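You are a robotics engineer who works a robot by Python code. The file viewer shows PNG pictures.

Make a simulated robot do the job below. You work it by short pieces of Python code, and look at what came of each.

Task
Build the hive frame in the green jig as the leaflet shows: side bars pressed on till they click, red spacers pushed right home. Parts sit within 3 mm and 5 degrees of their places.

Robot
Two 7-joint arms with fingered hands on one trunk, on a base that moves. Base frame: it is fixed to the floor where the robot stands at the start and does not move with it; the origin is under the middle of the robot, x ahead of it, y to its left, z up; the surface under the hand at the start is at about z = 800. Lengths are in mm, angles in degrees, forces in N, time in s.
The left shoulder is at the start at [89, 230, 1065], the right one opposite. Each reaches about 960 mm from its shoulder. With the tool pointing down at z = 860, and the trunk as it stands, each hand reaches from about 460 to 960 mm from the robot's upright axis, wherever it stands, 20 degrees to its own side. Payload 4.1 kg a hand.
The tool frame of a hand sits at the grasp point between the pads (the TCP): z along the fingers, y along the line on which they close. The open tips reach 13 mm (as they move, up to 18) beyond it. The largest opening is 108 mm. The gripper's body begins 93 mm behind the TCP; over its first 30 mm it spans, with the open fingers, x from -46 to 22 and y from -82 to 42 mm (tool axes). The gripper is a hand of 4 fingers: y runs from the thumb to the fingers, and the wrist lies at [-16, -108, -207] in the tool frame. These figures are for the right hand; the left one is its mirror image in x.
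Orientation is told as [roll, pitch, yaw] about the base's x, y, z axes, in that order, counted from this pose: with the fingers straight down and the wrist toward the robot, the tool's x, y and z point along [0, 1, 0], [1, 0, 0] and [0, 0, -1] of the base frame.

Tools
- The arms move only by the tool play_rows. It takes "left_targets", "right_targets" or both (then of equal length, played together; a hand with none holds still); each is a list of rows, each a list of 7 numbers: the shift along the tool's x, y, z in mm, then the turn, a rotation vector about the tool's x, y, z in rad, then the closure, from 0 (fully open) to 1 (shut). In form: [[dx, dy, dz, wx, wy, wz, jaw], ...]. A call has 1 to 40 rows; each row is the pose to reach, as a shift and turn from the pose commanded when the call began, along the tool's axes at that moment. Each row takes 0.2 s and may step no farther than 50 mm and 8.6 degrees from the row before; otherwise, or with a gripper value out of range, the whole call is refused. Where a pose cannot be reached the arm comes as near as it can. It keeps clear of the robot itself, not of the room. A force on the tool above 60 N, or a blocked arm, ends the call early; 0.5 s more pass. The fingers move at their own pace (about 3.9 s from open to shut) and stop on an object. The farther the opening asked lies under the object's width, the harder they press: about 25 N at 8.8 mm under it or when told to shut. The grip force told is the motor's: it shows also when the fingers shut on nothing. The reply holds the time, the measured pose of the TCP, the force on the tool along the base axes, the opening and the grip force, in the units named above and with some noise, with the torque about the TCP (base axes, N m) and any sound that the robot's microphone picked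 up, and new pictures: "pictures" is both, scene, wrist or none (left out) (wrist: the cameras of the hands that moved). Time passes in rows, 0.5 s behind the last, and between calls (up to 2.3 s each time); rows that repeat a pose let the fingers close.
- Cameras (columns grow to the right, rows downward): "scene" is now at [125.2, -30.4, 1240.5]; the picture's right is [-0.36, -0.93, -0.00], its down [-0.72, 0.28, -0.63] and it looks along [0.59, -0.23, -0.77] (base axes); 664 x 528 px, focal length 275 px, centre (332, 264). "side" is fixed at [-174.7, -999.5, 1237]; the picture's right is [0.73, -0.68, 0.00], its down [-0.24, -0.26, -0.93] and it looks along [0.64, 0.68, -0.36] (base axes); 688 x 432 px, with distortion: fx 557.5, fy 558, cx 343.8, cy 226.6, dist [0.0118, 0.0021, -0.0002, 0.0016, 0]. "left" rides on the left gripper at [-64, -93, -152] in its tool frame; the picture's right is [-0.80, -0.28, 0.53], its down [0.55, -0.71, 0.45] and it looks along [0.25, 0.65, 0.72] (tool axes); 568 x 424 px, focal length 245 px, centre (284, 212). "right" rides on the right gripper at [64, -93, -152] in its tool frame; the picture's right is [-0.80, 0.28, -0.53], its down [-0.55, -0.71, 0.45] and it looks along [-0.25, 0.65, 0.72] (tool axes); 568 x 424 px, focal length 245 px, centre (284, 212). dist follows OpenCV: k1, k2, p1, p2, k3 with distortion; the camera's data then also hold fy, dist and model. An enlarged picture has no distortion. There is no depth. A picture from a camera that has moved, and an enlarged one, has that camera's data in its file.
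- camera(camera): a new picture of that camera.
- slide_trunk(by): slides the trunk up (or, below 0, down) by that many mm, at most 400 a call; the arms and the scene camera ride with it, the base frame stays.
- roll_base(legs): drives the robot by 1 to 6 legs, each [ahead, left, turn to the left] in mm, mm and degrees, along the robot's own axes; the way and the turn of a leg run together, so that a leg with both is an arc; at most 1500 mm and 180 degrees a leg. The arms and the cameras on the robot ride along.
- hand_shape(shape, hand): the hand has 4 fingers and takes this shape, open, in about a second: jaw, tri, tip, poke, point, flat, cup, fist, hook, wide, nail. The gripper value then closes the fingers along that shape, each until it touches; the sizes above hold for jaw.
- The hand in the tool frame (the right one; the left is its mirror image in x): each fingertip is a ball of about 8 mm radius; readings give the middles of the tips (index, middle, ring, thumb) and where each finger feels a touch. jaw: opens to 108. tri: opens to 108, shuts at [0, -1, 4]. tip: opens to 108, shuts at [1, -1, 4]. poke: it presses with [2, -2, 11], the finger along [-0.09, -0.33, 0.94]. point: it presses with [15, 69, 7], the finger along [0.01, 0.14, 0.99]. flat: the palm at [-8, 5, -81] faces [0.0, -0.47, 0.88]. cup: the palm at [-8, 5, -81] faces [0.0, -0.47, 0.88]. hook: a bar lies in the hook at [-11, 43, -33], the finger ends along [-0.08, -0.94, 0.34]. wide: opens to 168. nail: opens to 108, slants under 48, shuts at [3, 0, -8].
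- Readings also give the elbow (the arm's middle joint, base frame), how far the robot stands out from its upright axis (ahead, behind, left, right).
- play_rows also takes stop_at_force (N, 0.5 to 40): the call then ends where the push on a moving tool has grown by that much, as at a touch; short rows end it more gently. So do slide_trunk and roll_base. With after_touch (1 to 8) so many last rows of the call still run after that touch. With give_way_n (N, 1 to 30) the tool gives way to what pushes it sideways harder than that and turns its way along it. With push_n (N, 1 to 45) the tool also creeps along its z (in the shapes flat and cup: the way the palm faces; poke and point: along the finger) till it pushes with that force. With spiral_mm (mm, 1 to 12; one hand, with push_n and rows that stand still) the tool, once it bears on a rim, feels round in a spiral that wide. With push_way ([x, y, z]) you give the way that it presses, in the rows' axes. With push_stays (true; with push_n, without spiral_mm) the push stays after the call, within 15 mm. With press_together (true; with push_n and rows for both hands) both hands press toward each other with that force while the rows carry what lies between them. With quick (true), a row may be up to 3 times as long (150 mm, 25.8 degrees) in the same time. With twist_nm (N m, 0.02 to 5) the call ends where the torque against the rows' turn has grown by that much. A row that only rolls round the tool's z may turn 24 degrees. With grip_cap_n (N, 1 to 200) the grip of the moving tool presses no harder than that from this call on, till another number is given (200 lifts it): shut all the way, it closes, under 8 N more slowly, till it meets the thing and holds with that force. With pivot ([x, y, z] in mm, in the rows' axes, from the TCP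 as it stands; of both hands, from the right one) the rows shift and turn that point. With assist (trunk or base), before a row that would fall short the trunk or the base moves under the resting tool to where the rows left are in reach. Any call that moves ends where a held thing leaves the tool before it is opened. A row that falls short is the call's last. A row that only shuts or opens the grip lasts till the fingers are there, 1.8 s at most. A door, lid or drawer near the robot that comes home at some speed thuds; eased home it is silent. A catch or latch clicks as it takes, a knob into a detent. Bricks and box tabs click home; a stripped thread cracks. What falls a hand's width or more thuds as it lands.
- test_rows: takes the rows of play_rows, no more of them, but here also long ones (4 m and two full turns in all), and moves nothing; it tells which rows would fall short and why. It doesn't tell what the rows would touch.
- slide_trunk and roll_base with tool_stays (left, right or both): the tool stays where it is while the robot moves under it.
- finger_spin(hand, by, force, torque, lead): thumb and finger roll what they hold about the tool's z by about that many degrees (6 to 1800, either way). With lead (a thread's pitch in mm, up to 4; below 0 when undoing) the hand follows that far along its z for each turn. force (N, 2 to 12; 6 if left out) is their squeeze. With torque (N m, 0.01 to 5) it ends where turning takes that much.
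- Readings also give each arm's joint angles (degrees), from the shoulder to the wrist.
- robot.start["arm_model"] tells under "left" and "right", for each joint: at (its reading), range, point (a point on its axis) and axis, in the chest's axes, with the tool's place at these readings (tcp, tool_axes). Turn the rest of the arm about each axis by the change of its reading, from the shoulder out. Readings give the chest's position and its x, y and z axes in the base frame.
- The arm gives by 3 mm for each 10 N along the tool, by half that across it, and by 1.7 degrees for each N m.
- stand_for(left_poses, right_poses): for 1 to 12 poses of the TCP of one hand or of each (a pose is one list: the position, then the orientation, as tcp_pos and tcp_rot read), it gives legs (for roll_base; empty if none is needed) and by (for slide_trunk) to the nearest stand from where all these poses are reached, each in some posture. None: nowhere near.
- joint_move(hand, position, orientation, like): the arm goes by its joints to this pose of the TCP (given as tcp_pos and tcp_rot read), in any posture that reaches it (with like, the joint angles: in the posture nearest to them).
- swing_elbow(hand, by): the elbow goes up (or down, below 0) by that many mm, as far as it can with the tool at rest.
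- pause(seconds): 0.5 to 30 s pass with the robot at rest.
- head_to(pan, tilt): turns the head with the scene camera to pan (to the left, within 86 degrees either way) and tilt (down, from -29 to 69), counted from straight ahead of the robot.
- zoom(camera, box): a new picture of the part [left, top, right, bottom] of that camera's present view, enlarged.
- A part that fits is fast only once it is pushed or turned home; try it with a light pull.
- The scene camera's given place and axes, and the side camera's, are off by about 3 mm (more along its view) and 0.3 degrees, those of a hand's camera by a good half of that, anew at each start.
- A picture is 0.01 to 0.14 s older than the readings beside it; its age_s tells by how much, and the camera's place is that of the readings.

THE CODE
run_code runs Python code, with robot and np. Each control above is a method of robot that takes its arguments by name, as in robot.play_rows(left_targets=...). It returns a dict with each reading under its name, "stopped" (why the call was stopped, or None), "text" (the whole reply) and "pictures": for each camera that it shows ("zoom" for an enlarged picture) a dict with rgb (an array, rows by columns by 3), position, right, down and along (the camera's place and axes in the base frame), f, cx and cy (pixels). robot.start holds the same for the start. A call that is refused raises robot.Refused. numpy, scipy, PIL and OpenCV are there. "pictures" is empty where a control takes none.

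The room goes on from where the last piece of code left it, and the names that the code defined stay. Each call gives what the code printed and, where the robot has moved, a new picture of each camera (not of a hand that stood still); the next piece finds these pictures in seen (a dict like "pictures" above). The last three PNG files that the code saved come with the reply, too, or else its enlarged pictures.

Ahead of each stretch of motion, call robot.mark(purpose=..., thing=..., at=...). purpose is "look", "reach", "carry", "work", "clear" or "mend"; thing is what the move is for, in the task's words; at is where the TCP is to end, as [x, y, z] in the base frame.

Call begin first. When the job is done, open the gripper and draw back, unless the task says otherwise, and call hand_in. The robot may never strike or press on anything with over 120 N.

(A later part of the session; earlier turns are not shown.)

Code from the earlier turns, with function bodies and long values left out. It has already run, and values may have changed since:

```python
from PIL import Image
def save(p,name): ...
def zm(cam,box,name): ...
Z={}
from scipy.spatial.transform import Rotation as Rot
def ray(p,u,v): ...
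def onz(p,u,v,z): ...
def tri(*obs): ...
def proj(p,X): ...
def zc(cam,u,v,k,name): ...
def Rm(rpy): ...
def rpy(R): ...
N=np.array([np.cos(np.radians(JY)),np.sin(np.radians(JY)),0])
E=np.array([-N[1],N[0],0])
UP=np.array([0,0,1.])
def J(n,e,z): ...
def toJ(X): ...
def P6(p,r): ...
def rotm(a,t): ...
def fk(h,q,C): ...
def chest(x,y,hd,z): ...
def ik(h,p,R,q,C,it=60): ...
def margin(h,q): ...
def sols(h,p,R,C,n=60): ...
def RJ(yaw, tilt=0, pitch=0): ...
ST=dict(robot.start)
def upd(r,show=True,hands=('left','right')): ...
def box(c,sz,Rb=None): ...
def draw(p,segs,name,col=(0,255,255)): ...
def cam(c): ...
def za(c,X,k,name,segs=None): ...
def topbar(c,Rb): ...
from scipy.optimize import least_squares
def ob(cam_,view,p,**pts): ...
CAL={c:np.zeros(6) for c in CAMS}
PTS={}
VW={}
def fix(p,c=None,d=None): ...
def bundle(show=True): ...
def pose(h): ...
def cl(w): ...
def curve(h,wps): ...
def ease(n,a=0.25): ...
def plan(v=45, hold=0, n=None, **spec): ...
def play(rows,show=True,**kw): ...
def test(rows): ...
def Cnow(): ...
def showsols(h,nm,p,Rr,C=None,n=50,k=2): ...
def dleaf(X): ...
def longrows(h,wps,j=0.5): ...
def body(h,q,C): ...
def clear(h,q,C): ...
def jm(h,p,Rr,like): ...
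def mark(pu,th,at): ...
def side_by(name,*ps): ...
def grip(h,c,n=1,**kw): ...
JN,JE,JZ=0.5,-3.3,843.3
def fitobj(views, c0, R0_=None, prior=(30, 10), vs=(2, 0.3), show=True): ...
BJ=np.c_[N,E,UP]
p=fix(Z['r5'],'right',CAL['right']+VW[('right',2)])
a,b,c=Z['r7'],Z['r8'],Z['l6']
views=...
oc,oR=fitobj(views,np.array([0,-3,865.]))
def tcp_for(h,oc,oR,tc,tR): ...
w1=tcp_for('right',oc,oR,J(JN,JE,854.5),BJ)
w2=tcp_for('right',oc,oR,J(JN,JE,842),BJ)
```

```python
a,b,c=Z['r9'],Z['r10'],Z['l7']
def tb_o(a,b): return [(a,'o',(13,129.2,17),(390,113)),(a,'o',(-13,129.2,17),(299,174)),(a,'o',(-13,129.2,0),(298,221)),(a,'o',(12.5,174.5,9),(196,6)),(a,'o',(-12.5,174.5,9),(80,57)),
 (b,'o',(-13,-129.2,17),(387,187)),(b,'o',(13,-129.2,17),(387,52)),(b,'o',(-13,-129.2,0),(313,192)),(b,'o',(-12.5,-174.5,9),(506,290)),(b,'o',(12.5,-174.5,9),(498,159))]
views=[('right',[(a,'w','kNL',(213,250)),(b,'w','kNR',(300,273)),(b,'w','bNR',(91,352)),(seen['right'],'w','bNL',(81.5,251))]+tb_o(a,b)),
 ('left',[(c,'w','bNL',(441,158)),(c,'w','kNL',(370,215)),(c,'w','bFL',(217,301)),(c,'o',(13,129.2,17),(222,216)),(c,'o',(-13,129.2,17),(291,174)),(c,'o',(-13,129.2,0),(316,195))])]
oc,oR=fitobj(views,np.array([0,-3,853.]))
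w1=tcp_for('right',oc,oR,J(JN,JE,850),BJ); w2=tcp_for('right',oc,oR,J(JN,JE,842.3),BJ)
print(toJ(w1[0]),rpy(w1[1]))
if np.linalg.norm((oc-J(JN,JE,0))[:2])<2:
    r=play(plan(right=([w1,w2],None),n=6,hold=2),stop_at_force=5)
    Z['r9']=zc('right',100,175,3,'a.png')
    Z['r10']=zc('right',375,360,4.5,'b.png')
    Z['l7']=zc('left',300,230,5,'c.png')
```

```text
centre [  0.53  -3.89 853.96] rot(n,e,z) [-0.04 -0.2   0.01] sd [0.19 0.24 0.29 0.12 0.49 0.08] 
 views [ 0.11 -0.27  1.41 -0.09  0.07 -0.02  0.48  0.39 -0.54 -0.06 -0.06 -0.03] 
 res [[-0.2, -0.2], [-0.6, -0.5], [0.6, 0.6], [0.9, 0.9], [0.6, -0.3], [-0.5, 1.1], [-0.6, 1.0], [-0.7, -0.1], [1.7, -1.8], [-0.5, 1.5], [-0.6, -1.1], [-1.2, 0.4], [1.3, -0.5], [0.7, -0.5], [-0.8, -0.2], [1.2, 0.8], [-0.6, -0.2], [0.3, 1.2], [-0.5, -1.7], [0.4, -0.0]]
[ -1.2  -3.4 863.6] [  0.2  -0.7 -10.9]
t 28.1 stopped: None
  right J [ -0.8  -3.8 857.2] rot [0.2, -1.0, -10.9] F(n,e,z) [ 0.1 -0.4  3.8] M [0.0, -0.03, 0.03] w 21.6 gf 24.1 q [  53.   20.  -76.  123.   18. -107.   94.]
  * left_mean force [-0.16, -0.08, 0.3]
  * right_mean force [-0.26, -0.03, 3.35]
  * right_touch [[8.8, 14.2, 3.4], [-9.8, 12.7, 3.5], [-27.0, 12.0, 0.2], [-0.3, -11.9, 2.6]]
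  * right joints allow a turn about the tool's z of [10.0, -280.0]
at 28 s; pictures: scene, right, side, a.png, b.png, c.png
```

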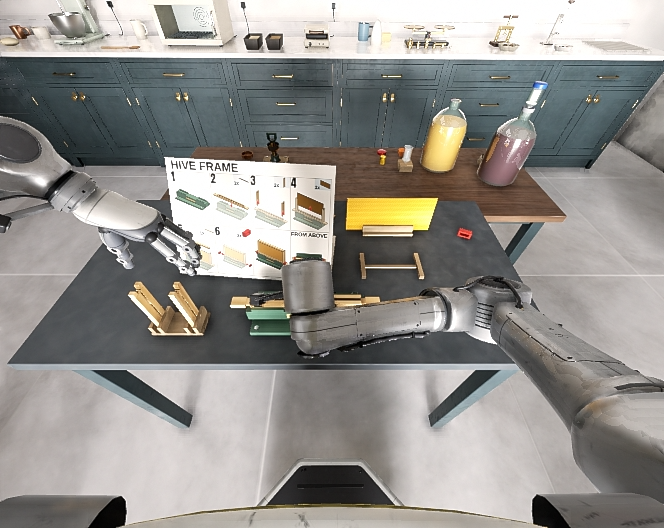

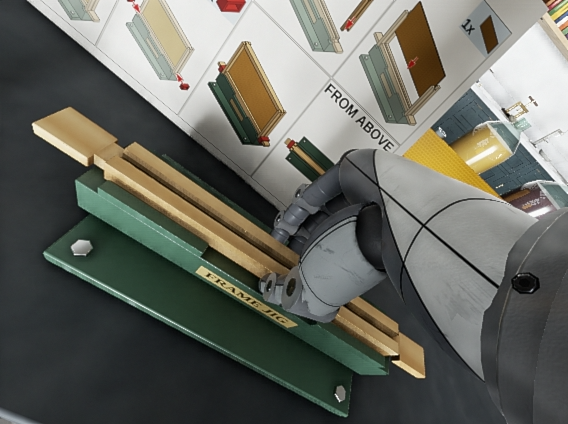

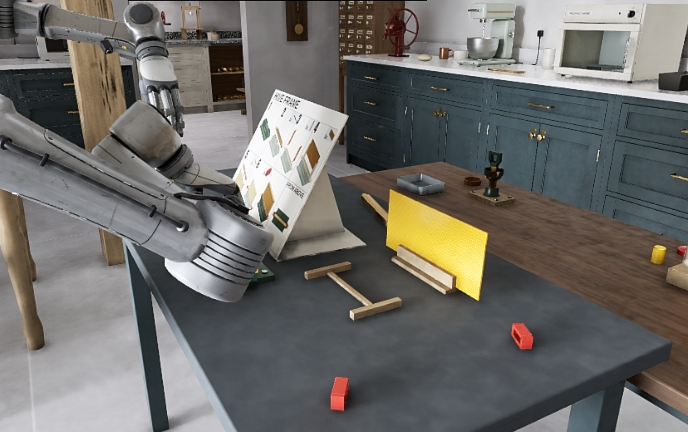

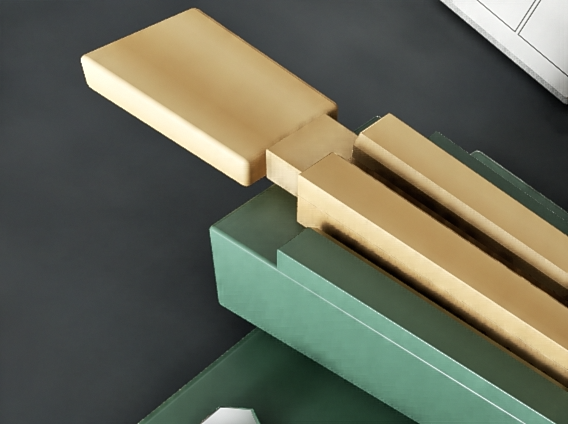

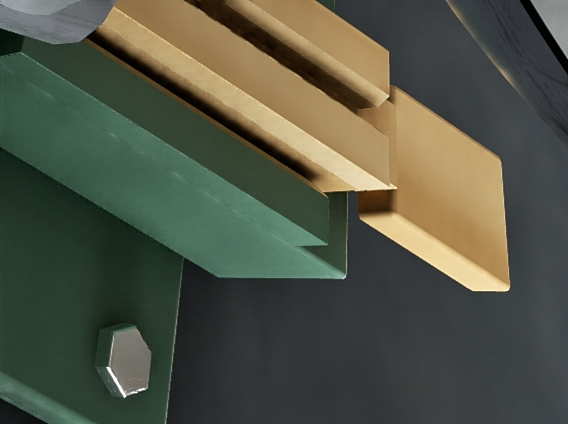

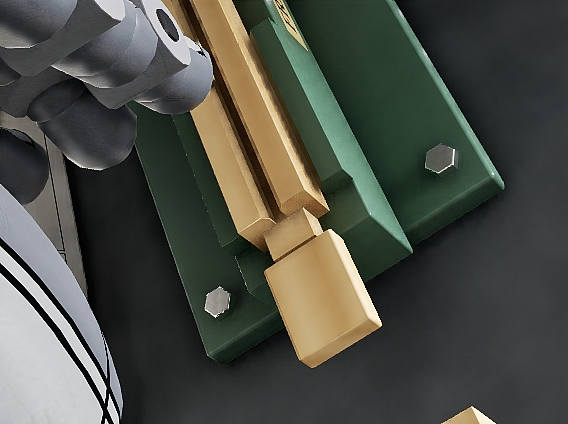

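```python
mark('clear','top bar',J(40,-320,915))
r=grip('right',cl(42),show=False)
p,Rr=pose('right')
rows=plan(right=([(p+[0,0,32],Rr),(J(10,-120,915),RJ(12)),(J(40,-320,915),RJ(30))],None),left=([(J(-29.6,256.8,962),RJ(-90))],cl(30)),v=32)
t=test(rows)
if 'short' not in t['text']:
    r=play(rows)
    Z['j3']=za('scene',J(0,-3,850),4.2,'a.png')
    Z['l8']=za('left',J(-29.6,256.8,945),3,'b.png')
    for k in ('a1','a2','a3'): print(k,proj(fix(Z['l8']),PTS[k]))
    Z['r11']=za('right',J(0,-138,850),4.5,'c.png')
    for k in ('kNR','kFR','bNR','bFR'): print(k,proj(fix(Z['r11']),PTS[k]))
    print(r['left_fingertips'])
```

```text
tips [[8.8, 27.9, 4.2], [-10.7, 28.2, 3.8], [-27.5, 29.5, -0.1], [-1.6, -29.5, 2.0]]
14 rows: every row is in reach
left fingertips at the last pose, as now bent (base frame): [[321.0, 68.0, 959.0], [339.0, 63.0, 959.0], [357.0, 59.0, 963.0], [365.0, 183.0, 961.0]]
right fingertips at the last pose, as now bent (base frame): [[301.0, -435.0, 909.0], [307.0, -453.0, 909.0], [312.0, -470.0, 913.0], [250.0, -462.0, 911.0]]
t 33.3 stopped: None
  right J [  39.2 -321.2  913.6] rot [0.3, 0.1, 16.3] F(n,e,z) [ 0.8  0.4 -0.5] M [-0.03, 0.02, 0.01] w 43.1 gf 0.1 q [ 37.  77. -51. 135.  50. -56.  44.]
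  left J [-29.6 255.1 963.5] rot [-0.1, -0.1, -103.5] F(n,e,z) [ 0.1 -0.8 -0.1] M [0.03, -0.02, -0.01] w 28.1 gf 0.0 q [ 51.  90. -63. 106. -51.  60. 103.]
  * left joints allow a turn about the tool's z of [300.0, -50.0]
  * right joints allow a turn about the tool's z of [110.0, -220.0]
a1 [[331.5 164.2]]
a2 [[346.1 195.4]]
a3 [[232.2 226. ]]
kNR [[163.4 271.8]]
kFR [[424.4 241.2]]
bNR [[-24.6 288.8]]
bFR [[465.3 225.3]]
[[-8.7, 23.0, 4.5], [10.2, 23.3, 5.3], [26.7, 22.7, 0.6], [1.7, -23.4, 2.7]]
at 33 s; pictures: scene, right, left, side, a.png, b.png, c.png
```

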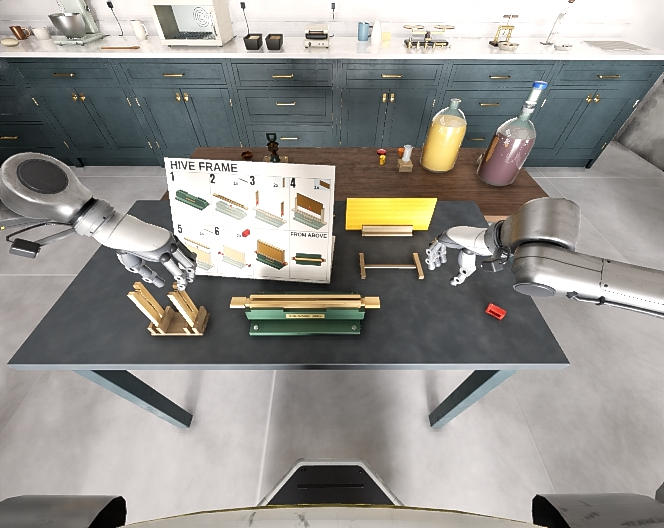

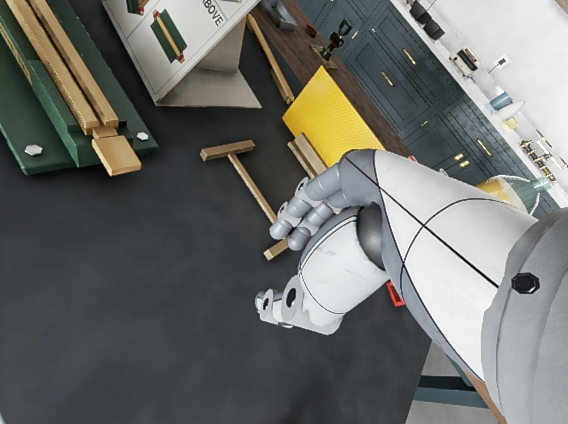

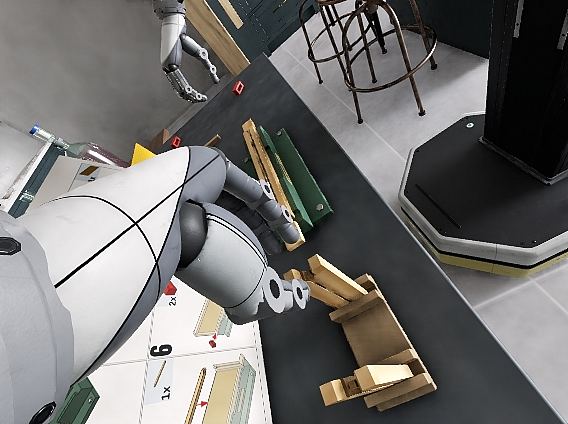

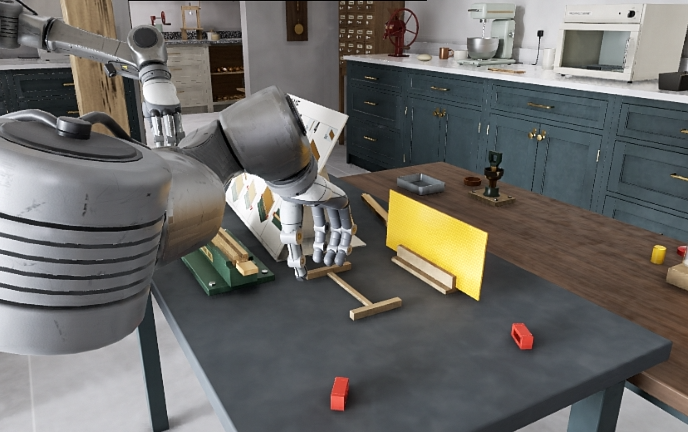

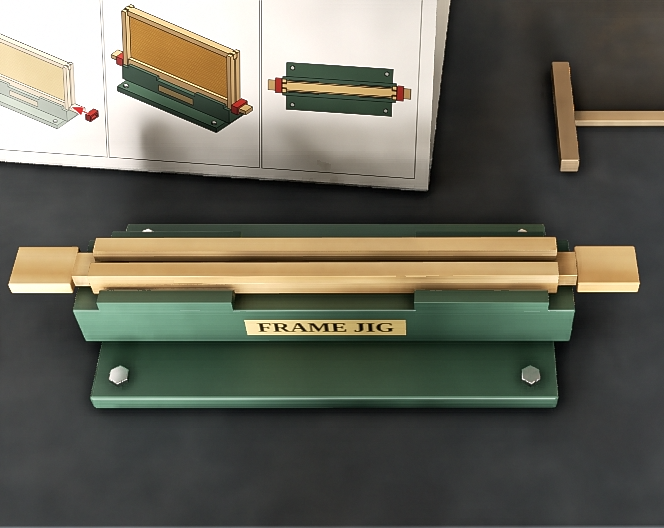

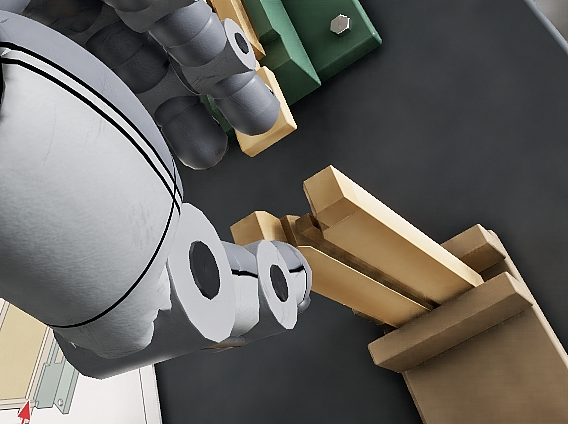

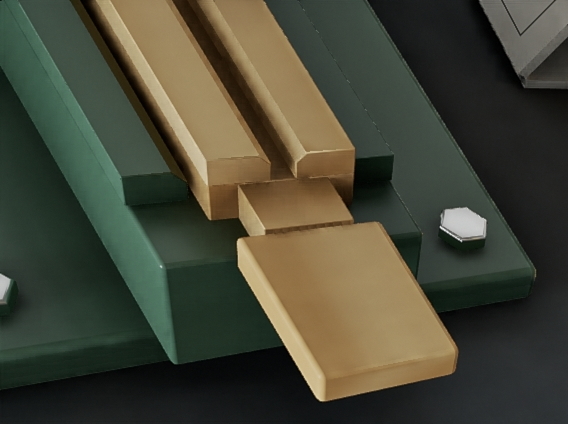

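```python
p=fix(Z['j3'])
print([toJ(onz(p,u,v,z)) for u,v,z in [(90,276,860.3),(559,275,860.3),(94,238,860.3),(556,237,860.3),(73,310,843.3),(576,310,843.3),(72,282,852.3),(577,281,852.3)]])
mark('reach','side bar',J(-29.6,256.8,920))
r=play(plan(left=([(J(-29.6,256.6,920),RJ(-90))],None),n=6))
if not r['stopped']:
    r=grip('left',1.0)
    Z['l9']=zc('left',320,280,3,'a.png')
    Z['s9']=za('scene',J(-29.6,256.8,900),6,'b.png')
```

```text
[array([-12.2, 124.5, 860.3]), array([ -11.3, -132.9,  860.3]), array([ 13.1, 127.3, 860.3]), array([  14.2, -133. ,  860.3]), array([-23.3, 135.4, 843.3]), array([ -23. , -142.9,  843.3]), array([-10.9, 136.5, 852.3]), array([  -9.9, -143.7,  852.3])]
t 35.0 stopped: None
  left J [-28.8 257.6 919.6] rot [-0.1, -0.1, -103.5] F(n,e,z) [-0.2  1.5  0.4] M [-0.01, -0.02, -0.02] w 28.1 gf 0.0 q [ 47.  87. -64. 105. -53.  57. 100.]
  * left joints allow a turn about the tool's z of [290.0, -50.0]
t 36.9 stopped: None
  left J [-28.8 257.5 919.5] rot [0.0, -0.1, -103.5] F(n,e,z) [0.1 0.2 0.2] M [-0.02, -0.04, 0.03] w 2.5 gf 21.4 q [ 47.  87. -64. 105. -53.  57. 100.]
  * left_mean force [0.14, -0.14, 0.07]
  * left_touch [[-8.1, 4.9, 3.2], [8.4, 5.1, 4.9], None, [-0.2, -5.3, 3.0]]
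  * right_mean force [0.23, 0.06, 0.32]
  * left joints allow a turn about the tool's z of [290.0, -50.0]
  tips [[-8.1, 8.8, 3.9], [8.2, 9.3, 5.0], [27.2, 4.1, -0.5], [-1.0, -10.2, 2.6]]
at 37 s; pictures: scene, left, side, a.png, b.png
```

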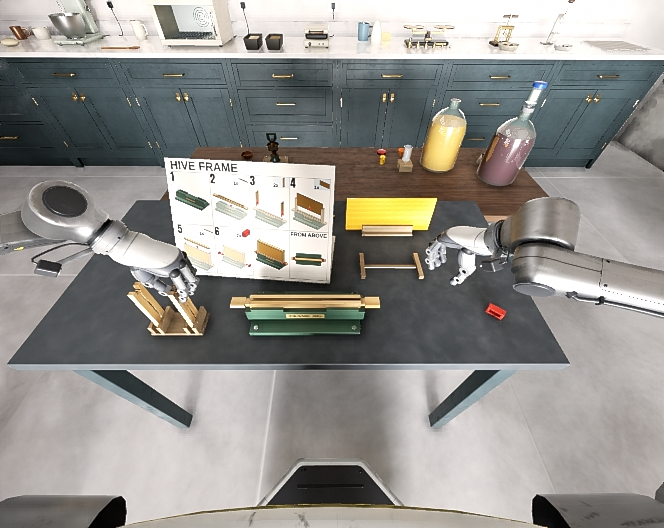

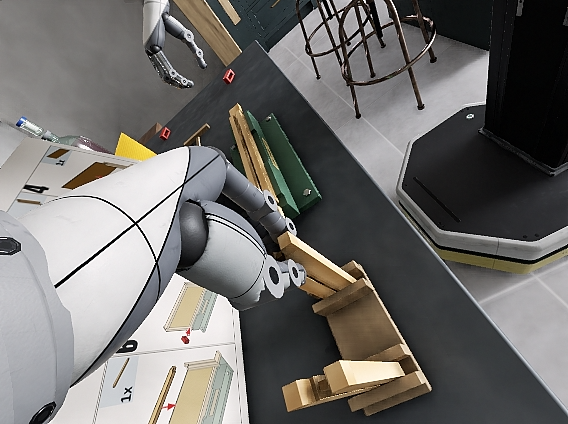

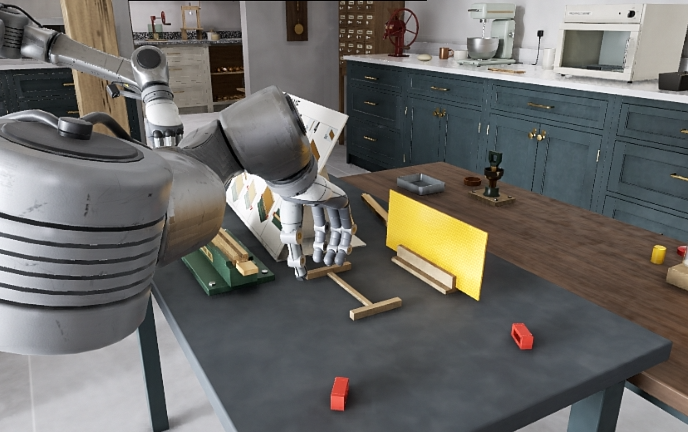

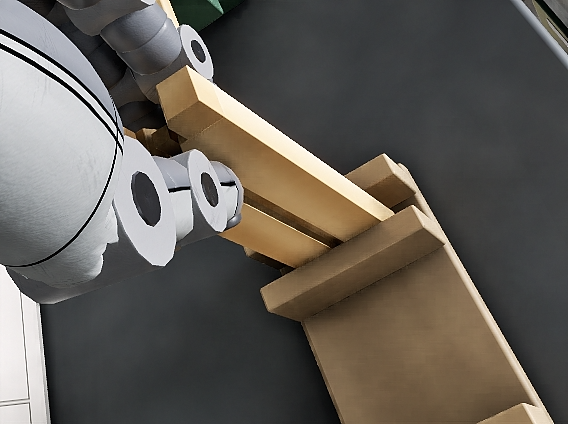

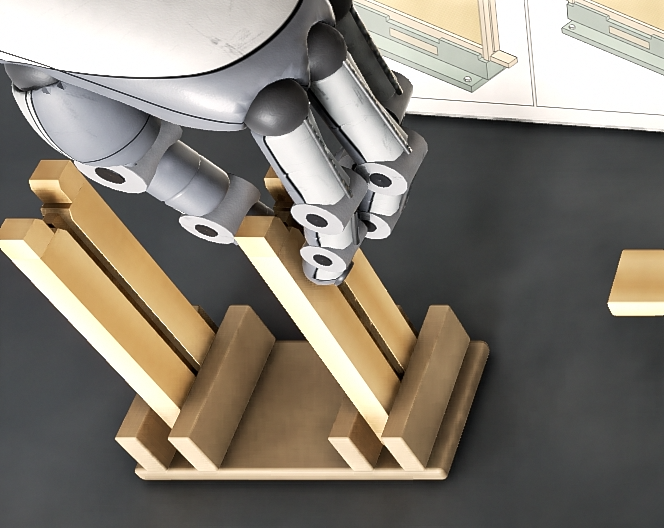

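```python
p,Rr=pose('left')
rows=plan(left=([(p+[0,0,20],Rr),(p+[0,0,45],Rr),(J(-22,200,1000),RJ(-90)),(J(0,-110,998),RJ(-90)),(J(0.8,-138.5,980),RJ(-90))],None),v=28)
t=test(rows)
if 'short' not in t['text']:
    mark('carry','side bar',J(0.8,-138.5,956))
    r=play(rows)
    Z['s10']=za('scene',J(0,-138,905),6,'a.png')
    Z['l10']=za('left',J(0,-138,885),3,'b.png')
    Z['r12']=za('right',J(0,-138,865),3.5,'c.png')
```

```text
21 rows: every row is in reach
left fingertips at the last pose, as now bent (base frame): [[272.0, -272.0, 974.0], [288.0, -277.0, 973.0], [307.0, -275.0, 978.0], [283.0, -255.0, 975.0]]
t 42.3 stopped: None
  left J [   2.4 -138.4  977.8] rot [0.0, 0.4, -103.4] F(n,e,z) [-0.6 -0.2 -0.5] M [-0.01, 0.0, 0.01] w 2.7 gf 25.1 q [ 82.  40. -75.  98. -79.  51. 159.]
  * left_touch [[-2.8, 4.6, 3.9], [13.3, 2.6, 2.5], None, [0.6, -6.1, 3.4]]
  * left joints allow a turn about the tool's z of [340.0, -10.0]
at 42 s; pictures: scene, left, side, a.png, b.png, c.png
```

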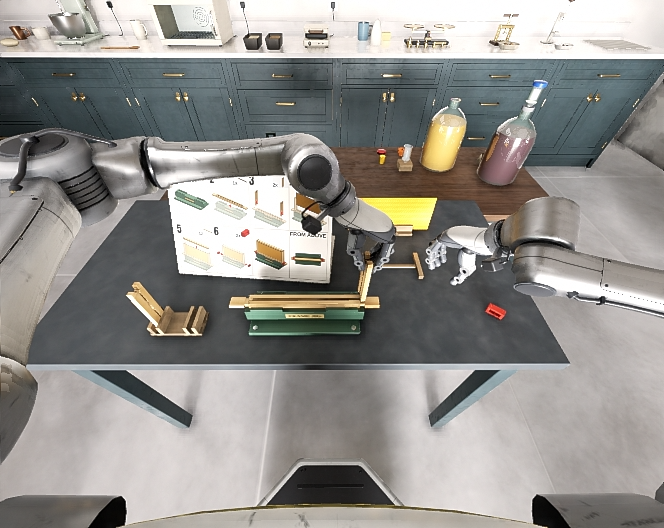

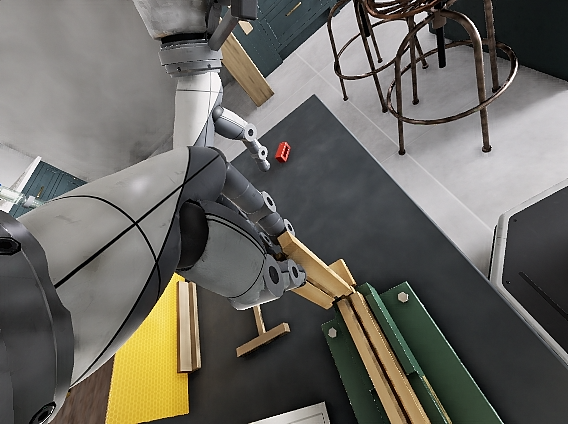

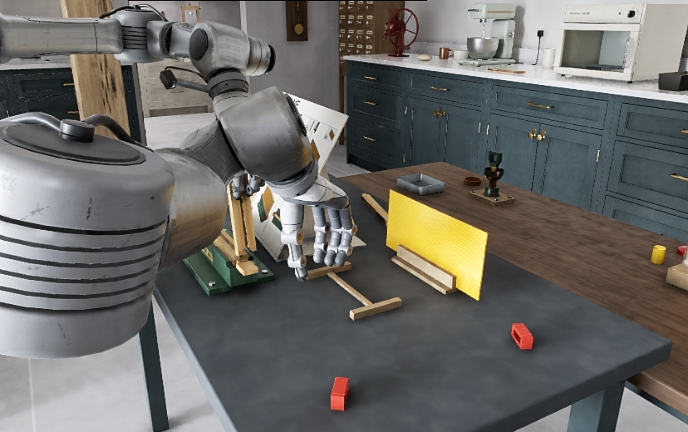

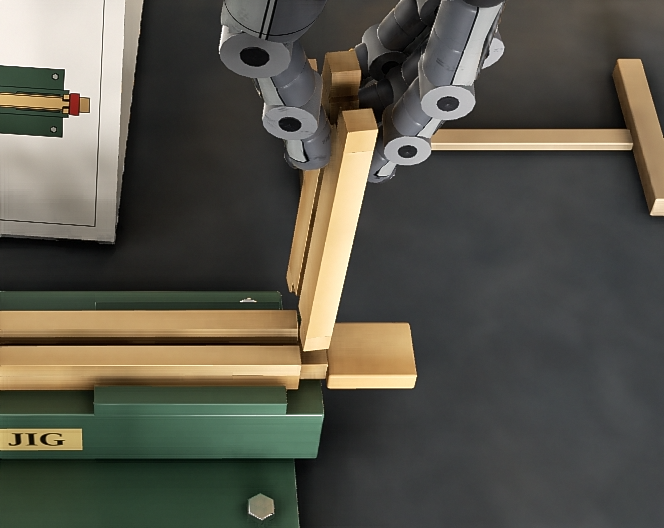

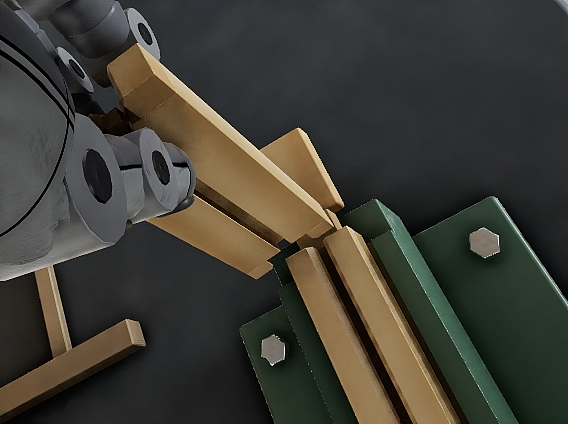

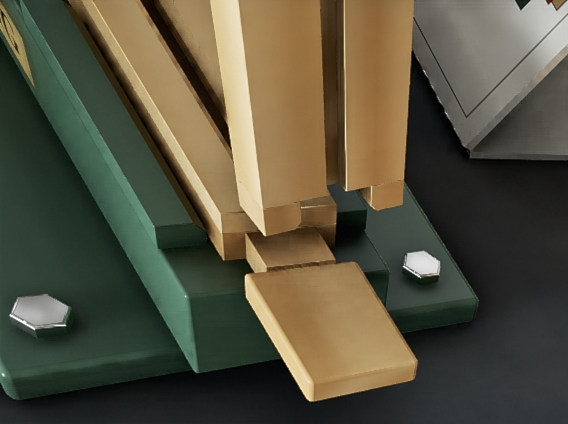

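```python
print(ST['left_fingertips'])
Z['l11']=za('left',J(2,-138,866),6,'a.png')
Z['r13']=za('right',J(2,-138,862),6,'b.png')
Z['d1']=za('side',J(0,-138,910),5,'c.png')
```

```text
[[-1.8, 10.1, 3.7], [13.5, 7.0, 3.2], [27.2, 1.7, 0.8], [-1.0, -10.5, 3.0]]
at 42 s; pictures: a.png, b.png, c.png
```

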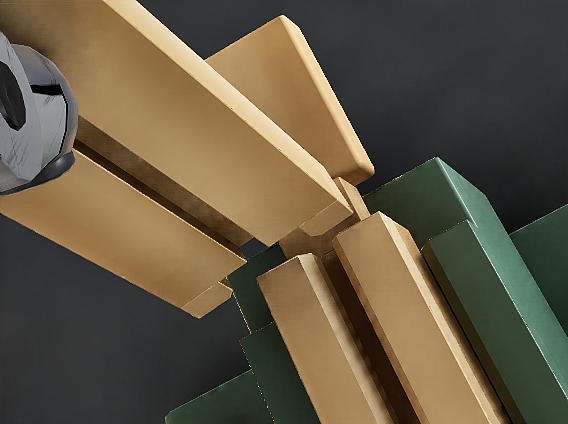

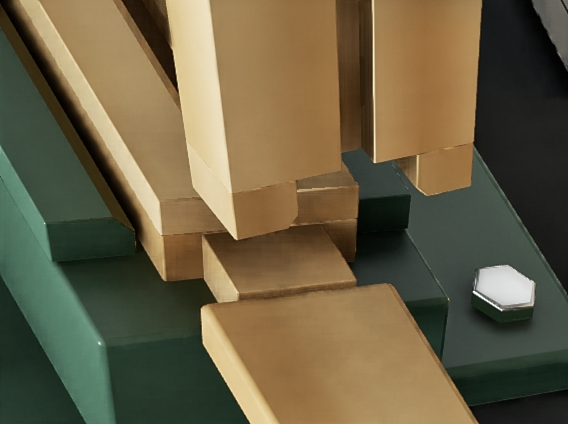

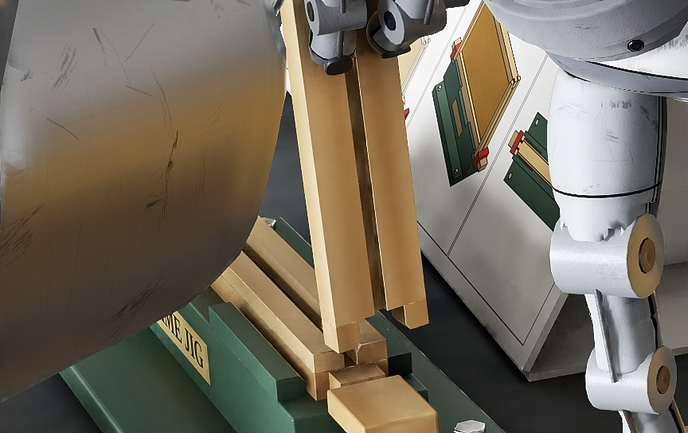

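```python
s_,l_,l0,r_,r0,d_=Z['s10'],Z['l11'],Z['l10'],Z['r13'],Z['r12'],Z['d1']
ob('scene',3,s_,uRN=(299,361),uRF=(296,310),kNR=(323,414),bNR=(261,505))
ob('left',3,l_,uRN=(380,211),uRF=(257,278),kNR=(437,157))
ob('left',3,l0,bNR=(484,242),bFR=(272,349))
ob('right',3,r_,uRN=(161,201),uRF=(358,184),kNR=(104,347),kFR=(448,296),bFR=(505,286))
ob('right',3,r0,bNR=(39,309))
ob('side',0,d_,uRN=(314,355),uRF=(386,339))
bundle(False); print([(k,toJ(PTS[k])) for k in ('uRN','uRF','kNR','kFR','kNL','kFL')])
HB=135
views=[('scene',[(s_,'w','uRN',(299,361)),(s_,'w','uRF',(296,310)),(s_,'w','bNR',(261,505)),(s_,'o',(-17,5,0),(305,349)),(s_,'o',(-17,-5,0),(328,349)),(s_,'o',(-17,5,HB),(347,130)),(s_,'o',(-17,-5,HB),(377,129)),(s_,'o',(17,5,HB),(326,52)),(s_,'o',(17,-5,HB),(355,49))]),
('left',[(l_,'w','uRN',(380,211)),(l_,'w','uRF',(257,278)),(l0,'w','bNR',(484,242)),(l0,'w','bFR',(272,349)),(l_,'o',(-17,5,0),(353,214)),(l_,'o',(17,5,0),(199,319)),(l_,'o',(-17,5,9),(338,199)),(l_,'o',(17,5,9),(181,308)),(l0,'o',(-17,-5,HB),(138,42)),(l0,'o',(-17,5,HB),(154,72))]),
('right',[(r_,'w','uRN',(161,201)),(r_,'w','uRF',(358,184)),(r_,'w','bFR',(505,286)),(r0,'w','bNR',(39,309)),(r_,'o',(-17,-5,0),(236,240)),(r_,'o',(-17,-5,9),(232,194)),(r_,'o',(-17,5,0),(192,189)),(r_,'o',(17,-5,0),(471,186)),(r_,'o',(17,-5,9),(473,143))]),
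('side',[(d_,'w','uRN',(314,355)),(d_,'o',(-17,-5,0),(338,354)),(d_,'o',(17,-5,0),(428,324))])]
oc,oR=fitobj(views,np.array([3,-138,866.]))
def onplane(p,u,v,c,nrm):
    o,d=ray(p,u,v); return o+d*((c-o)@nrm)/(d@nrm)
pr=fix(r_,'right',CAL['right']+VW[('right',3)])
for uv in [(296,181),(297,213),(288,229),(418,154),(417,185),(426,195),(343,171),(375,163),(236,240),(471,186)]:
    print(uv,(onplane(pr,*uv,oc-5*oR[:,1],oR[:,1])-oc)@oR)
```

```text
{'scene': array([ 0.7 , -2.74,  0.3 , -0.03,  0.22, -0.07]), 'side': array([ 1.24,  0.89, -0.6 ,  0.05, -0.03, -0.01]), 'left': array([ 0.11,  0.74,  1.45, -0.05, -0.05,  0.11]), 'right': array([ 0.06, -0.11, -1.99,  0.03,  0.04,  0.12])}
{('left', 1): array([ 0.06,  0.12, -0.04,  0.01,  0.05,  0.07]), ('right', 0): array([-0.2 , -0.22, -0.12,  0.03, -0.04, -0.01]), ('right', 1): array([-0.05,  0.09, -0.11, -0.01, -0.02, -0.01]), ('scene', 0): array([-0.07, -0.09, -0.09,  0.01,  0.  , -0.01]), ('scene', 1): array([ 0.05, -0.03,  0.12, -0.01,  0.01,  0.  ]), ('left', 2): array([ 0.23,  0.18, -0.02, -0.05, -0.03, -0.03]), ('right', 2): array([ 0.11, -0.11, -0.04,  0.02,  0.04,  0.04]), ('left', 3): array([-0.28, -0.2 ,  0.13,  0.02, -0.02, -0.01]), ('right', 3): array([ 0.15,  0.22,  0.17, -0.03,  0.03,  0.  ]), ('scene', 3): array([ 0.04,  0.03, -0.02, -0.  ,  0.01,  0.  ])}
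rms 1.038135480255244 [('kFR', 'left', 1, array([-11.6,   2.4])), ('tA', 'right', 0, array([ 7.6, -0.7])), ('p3', 'right', 1, array([0.2, 2.6])), ('p2', 'scene', 1, array([1.4, 2.6])), ('uRN', 'scene', 3, array([1.2, 2.5])), ('kFR', 'right', 3, array([0.3, 3.6]))]
[('uRN', array([ -11.4, -132.2,  860.7])), ('uRF', array([  14.1, -132. ,  861. ])), ('kNR', array([ -22.8, -141.6,  843.2])), ('kFR', array([  24.2, -141.4,  843.5])), ('kNL', array([-22.8, 136. , 843. ])), ('kFL', array([ 24.3, 135.9, 843.3]))]
centre [   9.61 -135.77  865.21] rot(n,e,z) [ 1.02 -3.07  7.65] sd [0.13 0.15 0.21 0.14 0.15 0.27] 
 views [ 0.05  0.08 -0.03 -0.01 -0.    0.    0.19  0.3  -0.12  0.07 -0.18 -0.17 -0.11  0.74  0.07  0.02  0.07  0.11  0.01  0.   -0.   -0.    0.   -0.  ] 
 res [[1.5, 2.2], [-0.4, -1.5], [-0.3, -0.5], [-2.0, 1.3], [0.5, -1.4], [0.4, 1.2], [0.9, -0.6], [-0.6, -0.3], [-0.2, 0.1], [-0.9, 0.5], [0.3, -0.8], [0.9, 0.6], [0.6, 0.2], [0.1, -2.4], [0.2, 0.6], [-0.2, -0.6], [-0.7, 1.4], [-0.4, 0.1], [1.2, 0.4], [-0.1, -0.2], [-0.1, 0.2], [-0.1, -0.6], [0.6, 1.0], [-0.1, -0.3], [-0.5, 1.3], [-0.2, -3.8], [-0.2, 0.1], [0.9, 1.5], [-0.4, -0.0], [-0.1, -0.1], [0.7, 0.1]]
(296, 181) [-8.6 -5.   9.2]
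(297, 213) [-8.7 -5.   2.7]
(288, 229) [-10.1  -5.   -0.2]
(418, 154) [ 8.5 -5.   9.5]
(417, 185) [ 8.5 -5.   3. ]
(426, 195) [ 9.9 -5.   0.3]
(343, 171) [-2.2 -5.   9.3]
(375, 163) [ 2.2 -5.   9.5]
(236, 240) [-17.  -5.  -0.]
(471, 186) [17.  -5.   0.1]
at 42 s; pictures: none, as the robot has not moved
```

```python
NRn,NRe=1.35,-137.8
w0=tcp_for('left',oc,oR,J(NRn,NRe-1.2,864),BJ)
w1=tcp_for('left',oc,oR,J(NRn,NRe-1.0,855.5),BJ)
rows=plan(left=([w0,w1],None),n=9); t=test(rows)
def look_sb(e):
    Z['s']=za('scene',J(0,e,905),6,'a.png')
    Z['l']=za('left',J(2,e,860),6,'b.png'); Z['l0']=za('left',J(0,e,885),3,'b.png'); side_by('b.png',Z['l'],Z['l0'])
    Z['r']=za('right',J(2,e,862),6,'c.png'); Z['d']=za('side',J(0,e,910),5,'c.png'); side_by('c.png',Z['r'],Z['d'])
if 'short' not in t['text']:
    r=play(rows,stop_at_force=3); print(r['left_fingertips'])
    look_sb(-138)
```

```text
9 rows: every row is in reach
left fingertips at the last pose, as now bent (base frame): [[274.0, -274.0, 965.0], [290.0, -277.0, 965.0], [304.0, -276.0, 967.0], [282.0, -254.0, 965.0]]
t 45.4 stopped: None
  left J [  -1.4 -138.3  968.9] rot [-2.8, -0.6, -110.6] F(n,e,z) [-0.4  0.1 -0.6] M [-0.02, -0.01, -0.01] w 0.7 gf 25.0 q [ 79.  38. -74.  94. -72.  55. 147.]
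  * left_touch [[-11.6, 3.2, 4.4], [8.1, 3.4, 3.8], None, [-1.0, -6.5, 3.9]]
  * left joints allow a turn about the tool's z of [330.0, -20.0]
[[-10.8, 6.8, 4.3], [7.9, 9.3, 4.0], [27.6, 1.9, 0.0], [-0.1, -11.9, 3.8]]
at 45 s; pictures: scene, left, side, a.png, b.png, c.png
```

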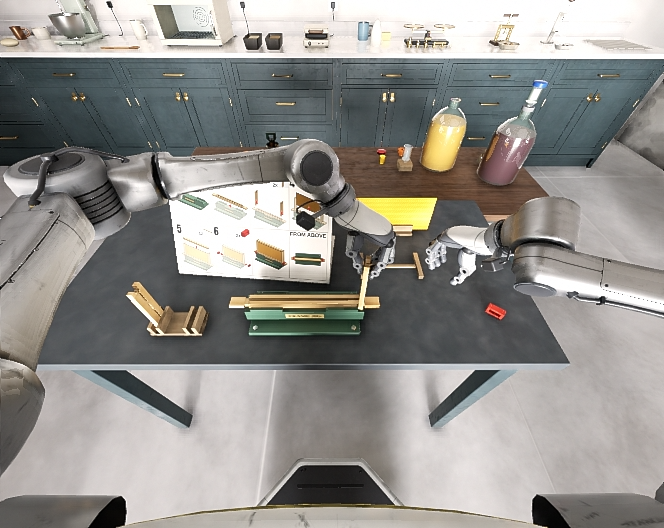

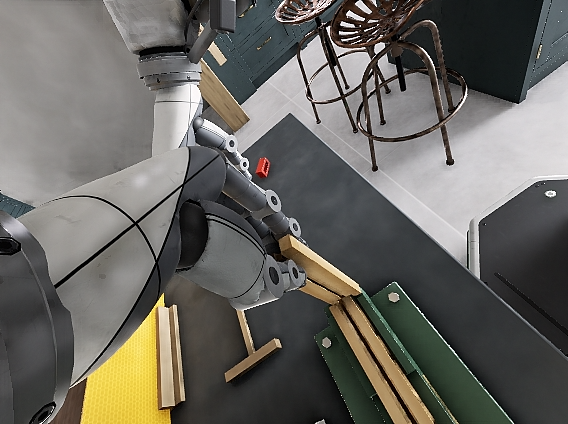

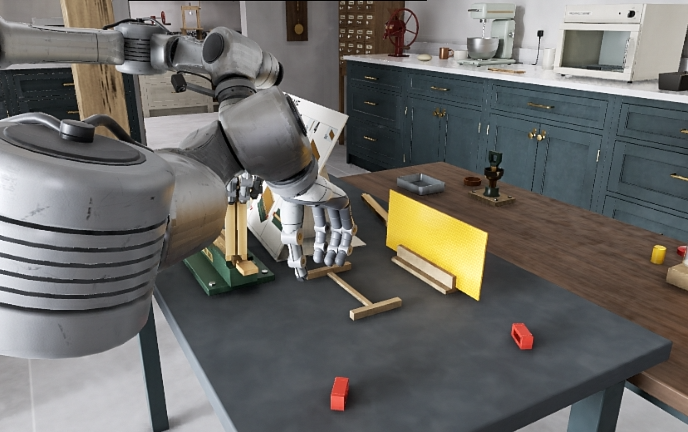

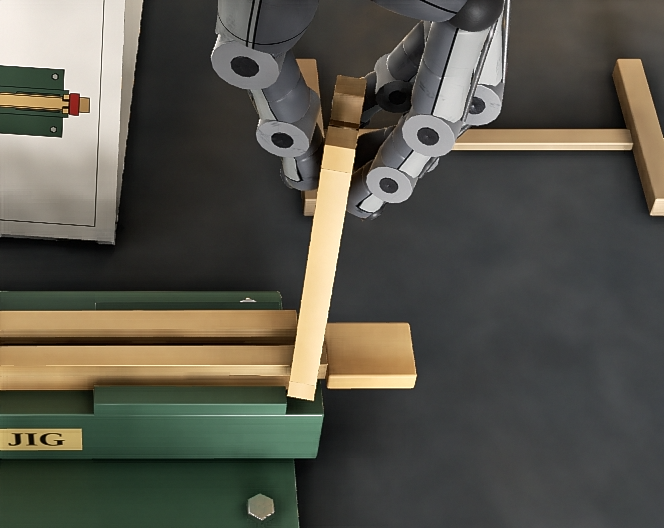

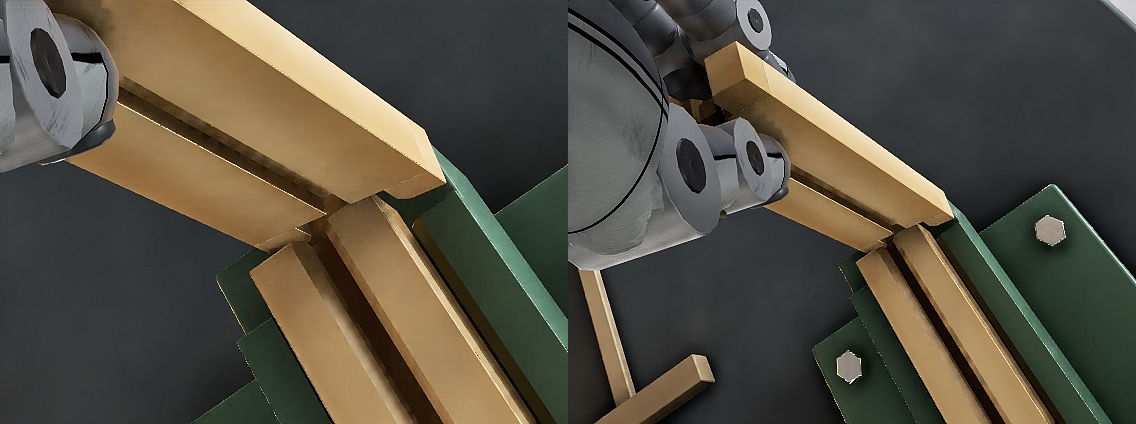

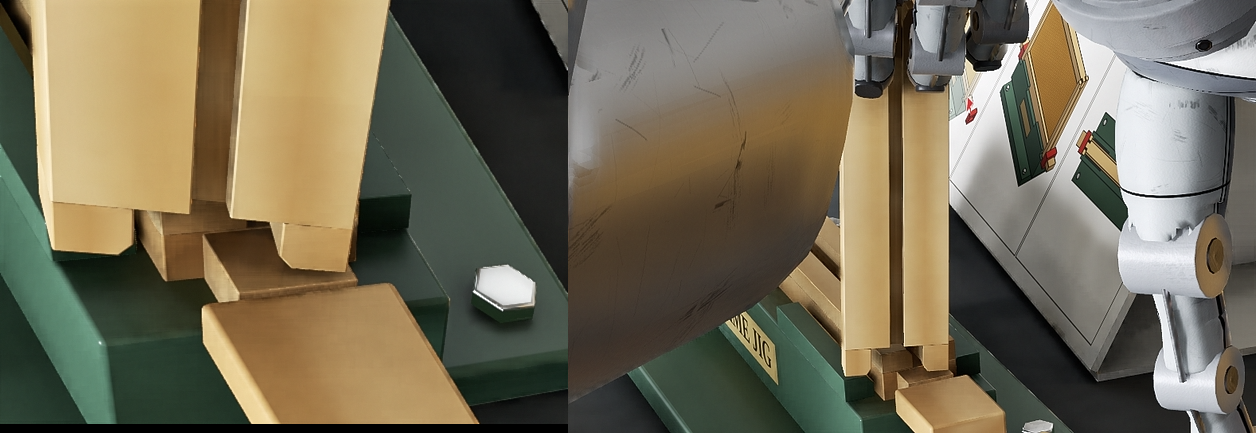

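```python
for i in range(4):
    r=upd(robot.pause(seconds=0.5),False)
    print(r['t'],r['left_fingertips'],r['left_grip_width'],r['left_grip_force'],r.get('left_touch'))
    Z['w%d'%i]=za('right',J(2,-138,862),4,'a.png')
Image.fromarray(np.vstack([np.hstack([Z['w0']['rgb'],Z['w1']['rgb']]),np.hstack([Z['w2']['rgb'],Z['w3']['rgb']])])).save('a.png')
```

```text
45.9 [[-10.8, 6.8, 4.3], [7.9, 9.3, 4.0], [27.6, 1.9, 0.0], [-0.1, -11.9, 3.8]] 0.7 24.9 [[-11.9, 3.5, 4.0], [7.8, 4.1, 3.9], None, [-0.9, -6.9, 2.7]]
46.4 [[-10.8, 6.8, 4.3], [7.9, 9.3, 4.0], [27.6, 1.9, 0.0], [-0.1, -11.9, 3.8]] 0.7 24.8 [[-11.5, 3.5, 4.2], [7.4, 4.5, 4.2], None, [-1.5, -7.5, 2.9]]
46.9 [[-10.8, 6.8, 4.3], [7.9, 9.3, 4.0], [27.6, 1.9, 0.0], [-0.1, -11.9, 3.8]] 0.7 25.1 [[-10.9, 3.8, 3.9], [8.3, 3.9, 3.4], None, [-1.3, -6.6, 3.4]]
47.4 [[-10.8, 6.8, 4.3], [7.9, 9.3, 4.0], [27.6, 1.9, 0.0], [-0.1, -11.9, 3.8]] 0.6 25.5 [[-10.6, 3.7, 4.2], [7.3, 4.5, 4.0], None, [-1.0, -6.8, 4.0]]
at 47 s; pictures: scene, side, a.png
```

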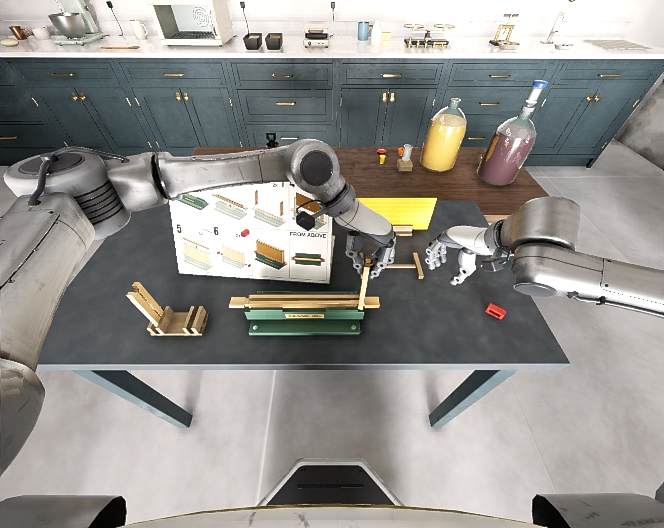

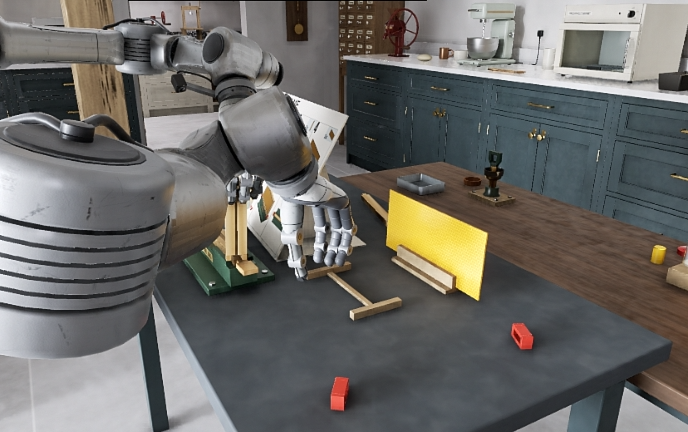

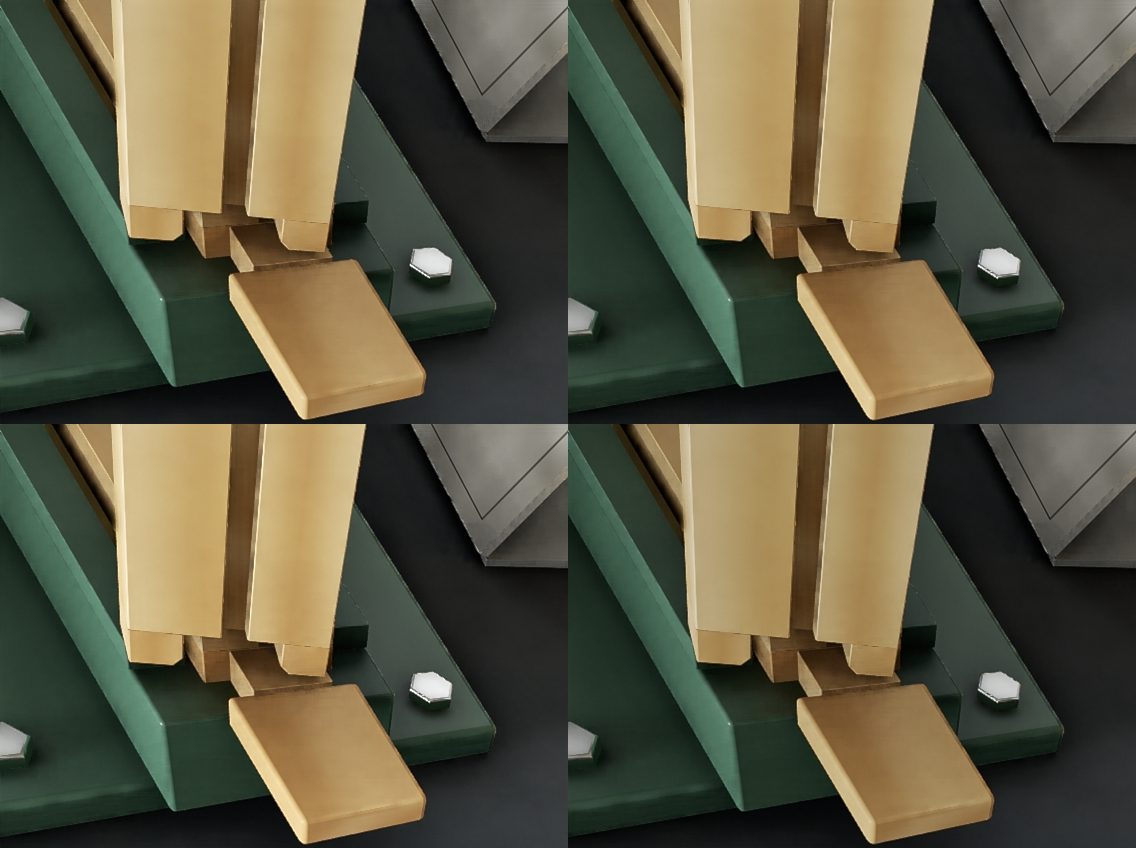

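```python
s_,l_,l0,r_,d_=Z['s'],Z['l'],Z['l0'],Z['r'],Z['d']
def W_s(s_): return [(s_,'w','uRN',(299,361)),(s_,'w','uRF',(296,310)),(s_,'w','bNR',(261,505))]
def W_r(r_): return [(r_,'w','uRN',(161,201)),(r_,'w','uRF',(358,184)),(r_,'w','bFR',(505,286)),(r_,'w','kNR',(104,347))]
views=[('scene',W_s(s_)+[(s_,'o',(-17,5,0),(288,397)),(s_,'o',(-17,-5,0),(314,400)),(s_,'o',(-17,5,HB),(325,146)),(s_,'o',(-17,-5,HB),(355,149)),(s_,'o',(17,5,HB),(337,75)),(s_,'o',(17,-5,HB),(366,78))]),
('left',[(l_,'w','uRN',(373,195)),(l_,'w','uRF',(250,272)),(l0,'w','bNR',(1050-568,230)),(l0,'w','bFR',(848-568,366)),(l_,'o',(-17,5,0),(446,182)),(l_,'o',(-17,5,9),(423,172)),(l_,'o',(17,5,9),(254,246)),(l0,'o',(-17,-5,HB),(737-568,40)),(l0,'o',(-17,5,HB),(745-568,77))]),
('right',W_r(r_)+[(r_,'o',(-17,-5,0),(55,250)),(r_,'o',(-17,-5,9),(53,202)),(r_,'o',(17,-5,0),(347,272)),(r_,'o',(17,-5,9),(353,229))]),
('side',[(d_,'o',(-17,-5,0),(845-568,376)),(d_,'o',(17,-5,0),(948-568,370))])]
oc,oR=fitobj(views,np.array([-5,-138,857.]))
p,Rr=pose('left'); print('in hand',(oc-p)@Rr,np.degrees(Rot.from_matrix(RJ(-90)@Rr.T@oR@BJ.T).as_rotvec()@BJ))
w1=tcp_for('left',oc,oR,J(NRn,NRe-0.4,855),BJ); print(toJ(w1[0]),rpy(w1[1]))
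```

```text
centre [  -7.82 -135.21  857.07] rot(n,e,z) [  0.77   3.76 -11.8 ] sd [0.12 0.17 0.22 0.14 0.16 0.31] 
 views [ 0.13 -0.05 -0.01  0.01  0.01  0.02  0.35  0.59 -1.09  0.05 -0.3  -0.25  0.55  0.93 -0.08  0.03 -0.02  0.14  0.05 -0.04  0.01  0.01  0.01  0.  ] 
 res [[1.0, 3.2], [-1.0, -0.6], [-0.8, 0.6], [-0.3, -2.4], [-0.2, -0.7], [-0.1, -1.3], [0.9, 0.6], [-0.0, -0.3], [0.6, 1.3], [-5.6, -3.4], [0.2, 1.1], [0.5, 1.6], [0.2, 1.0], [-0.2, 0.1], [4.9, -2.0], [-0.8, 0.8], [-0.7, 0.9], [1.2, 0.4], [-0.1, 0.3], [-0.4, 0.6], [0.0, -0.3], [0.2, -1.0], [-0.9, -0.6], [-0.2, 0.9], [0.3, -1.1], [1.3, 1.1], [0.0, 0.0], [0.7, -0.7]]
in hand [ -1.3  -3.4 112. ] [ 1.2  1.  -4.6]
[   0.8 -139.2  967.1] [  1.   -1.3 -98.9]
at 47 s; pictures: none, as the robot has not moved
```

```python
w0=tcp_for('left',oc,oR,J(-5,NRe-1.2,857.5),BJ)
w1=tcp_for('left',oc,oR,J(NRn,NRe-0.5,855.5),BJ)
rows=plan(left=([w0,w1],None),n=9); t=test(rows)
if 'short' not in t['text']:
    r=play(rows,stop_at_force=3); print(r['left_fingertips'])
    look_sb(-138)
```

```text
9 rows: every row is in reach
left fingertips at the last pose, as now bent (base frame): [[269.0, -272.0, 963.0], [288.0, -277.0, 964.0], [307.0, -273.0, 968.0], [283.0, -255.0, 964.0]]
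t 49.7 stopped: None
  left J [   1.6 -140.6  967.4] rot [0.7, -1.4, -99.4] F(n,e,z) [ 0.6 -0.4  0.9] M [0.01, 0.01, -0.04] w 1.2 gf 24.9 q [ 82.  40. -76. 100. -84.  47. 166.]
  * left_touch [[-13.7, 0.4, 3.1], [12.9, 3.2, 3.9], None, [-1.5, -8.2, 3.1]]
  * left joints allow a turn about the tool's z of [340.0, 0.0]
[[-14.3, 4.2, 3.7], [12.6, 8.7, 3.9], [27.6, 1.9, 0.0], [0.1, -13.2, 4.1]]
at 50 s; pictures: scene, left, side, a.png, b.png, c.png
```

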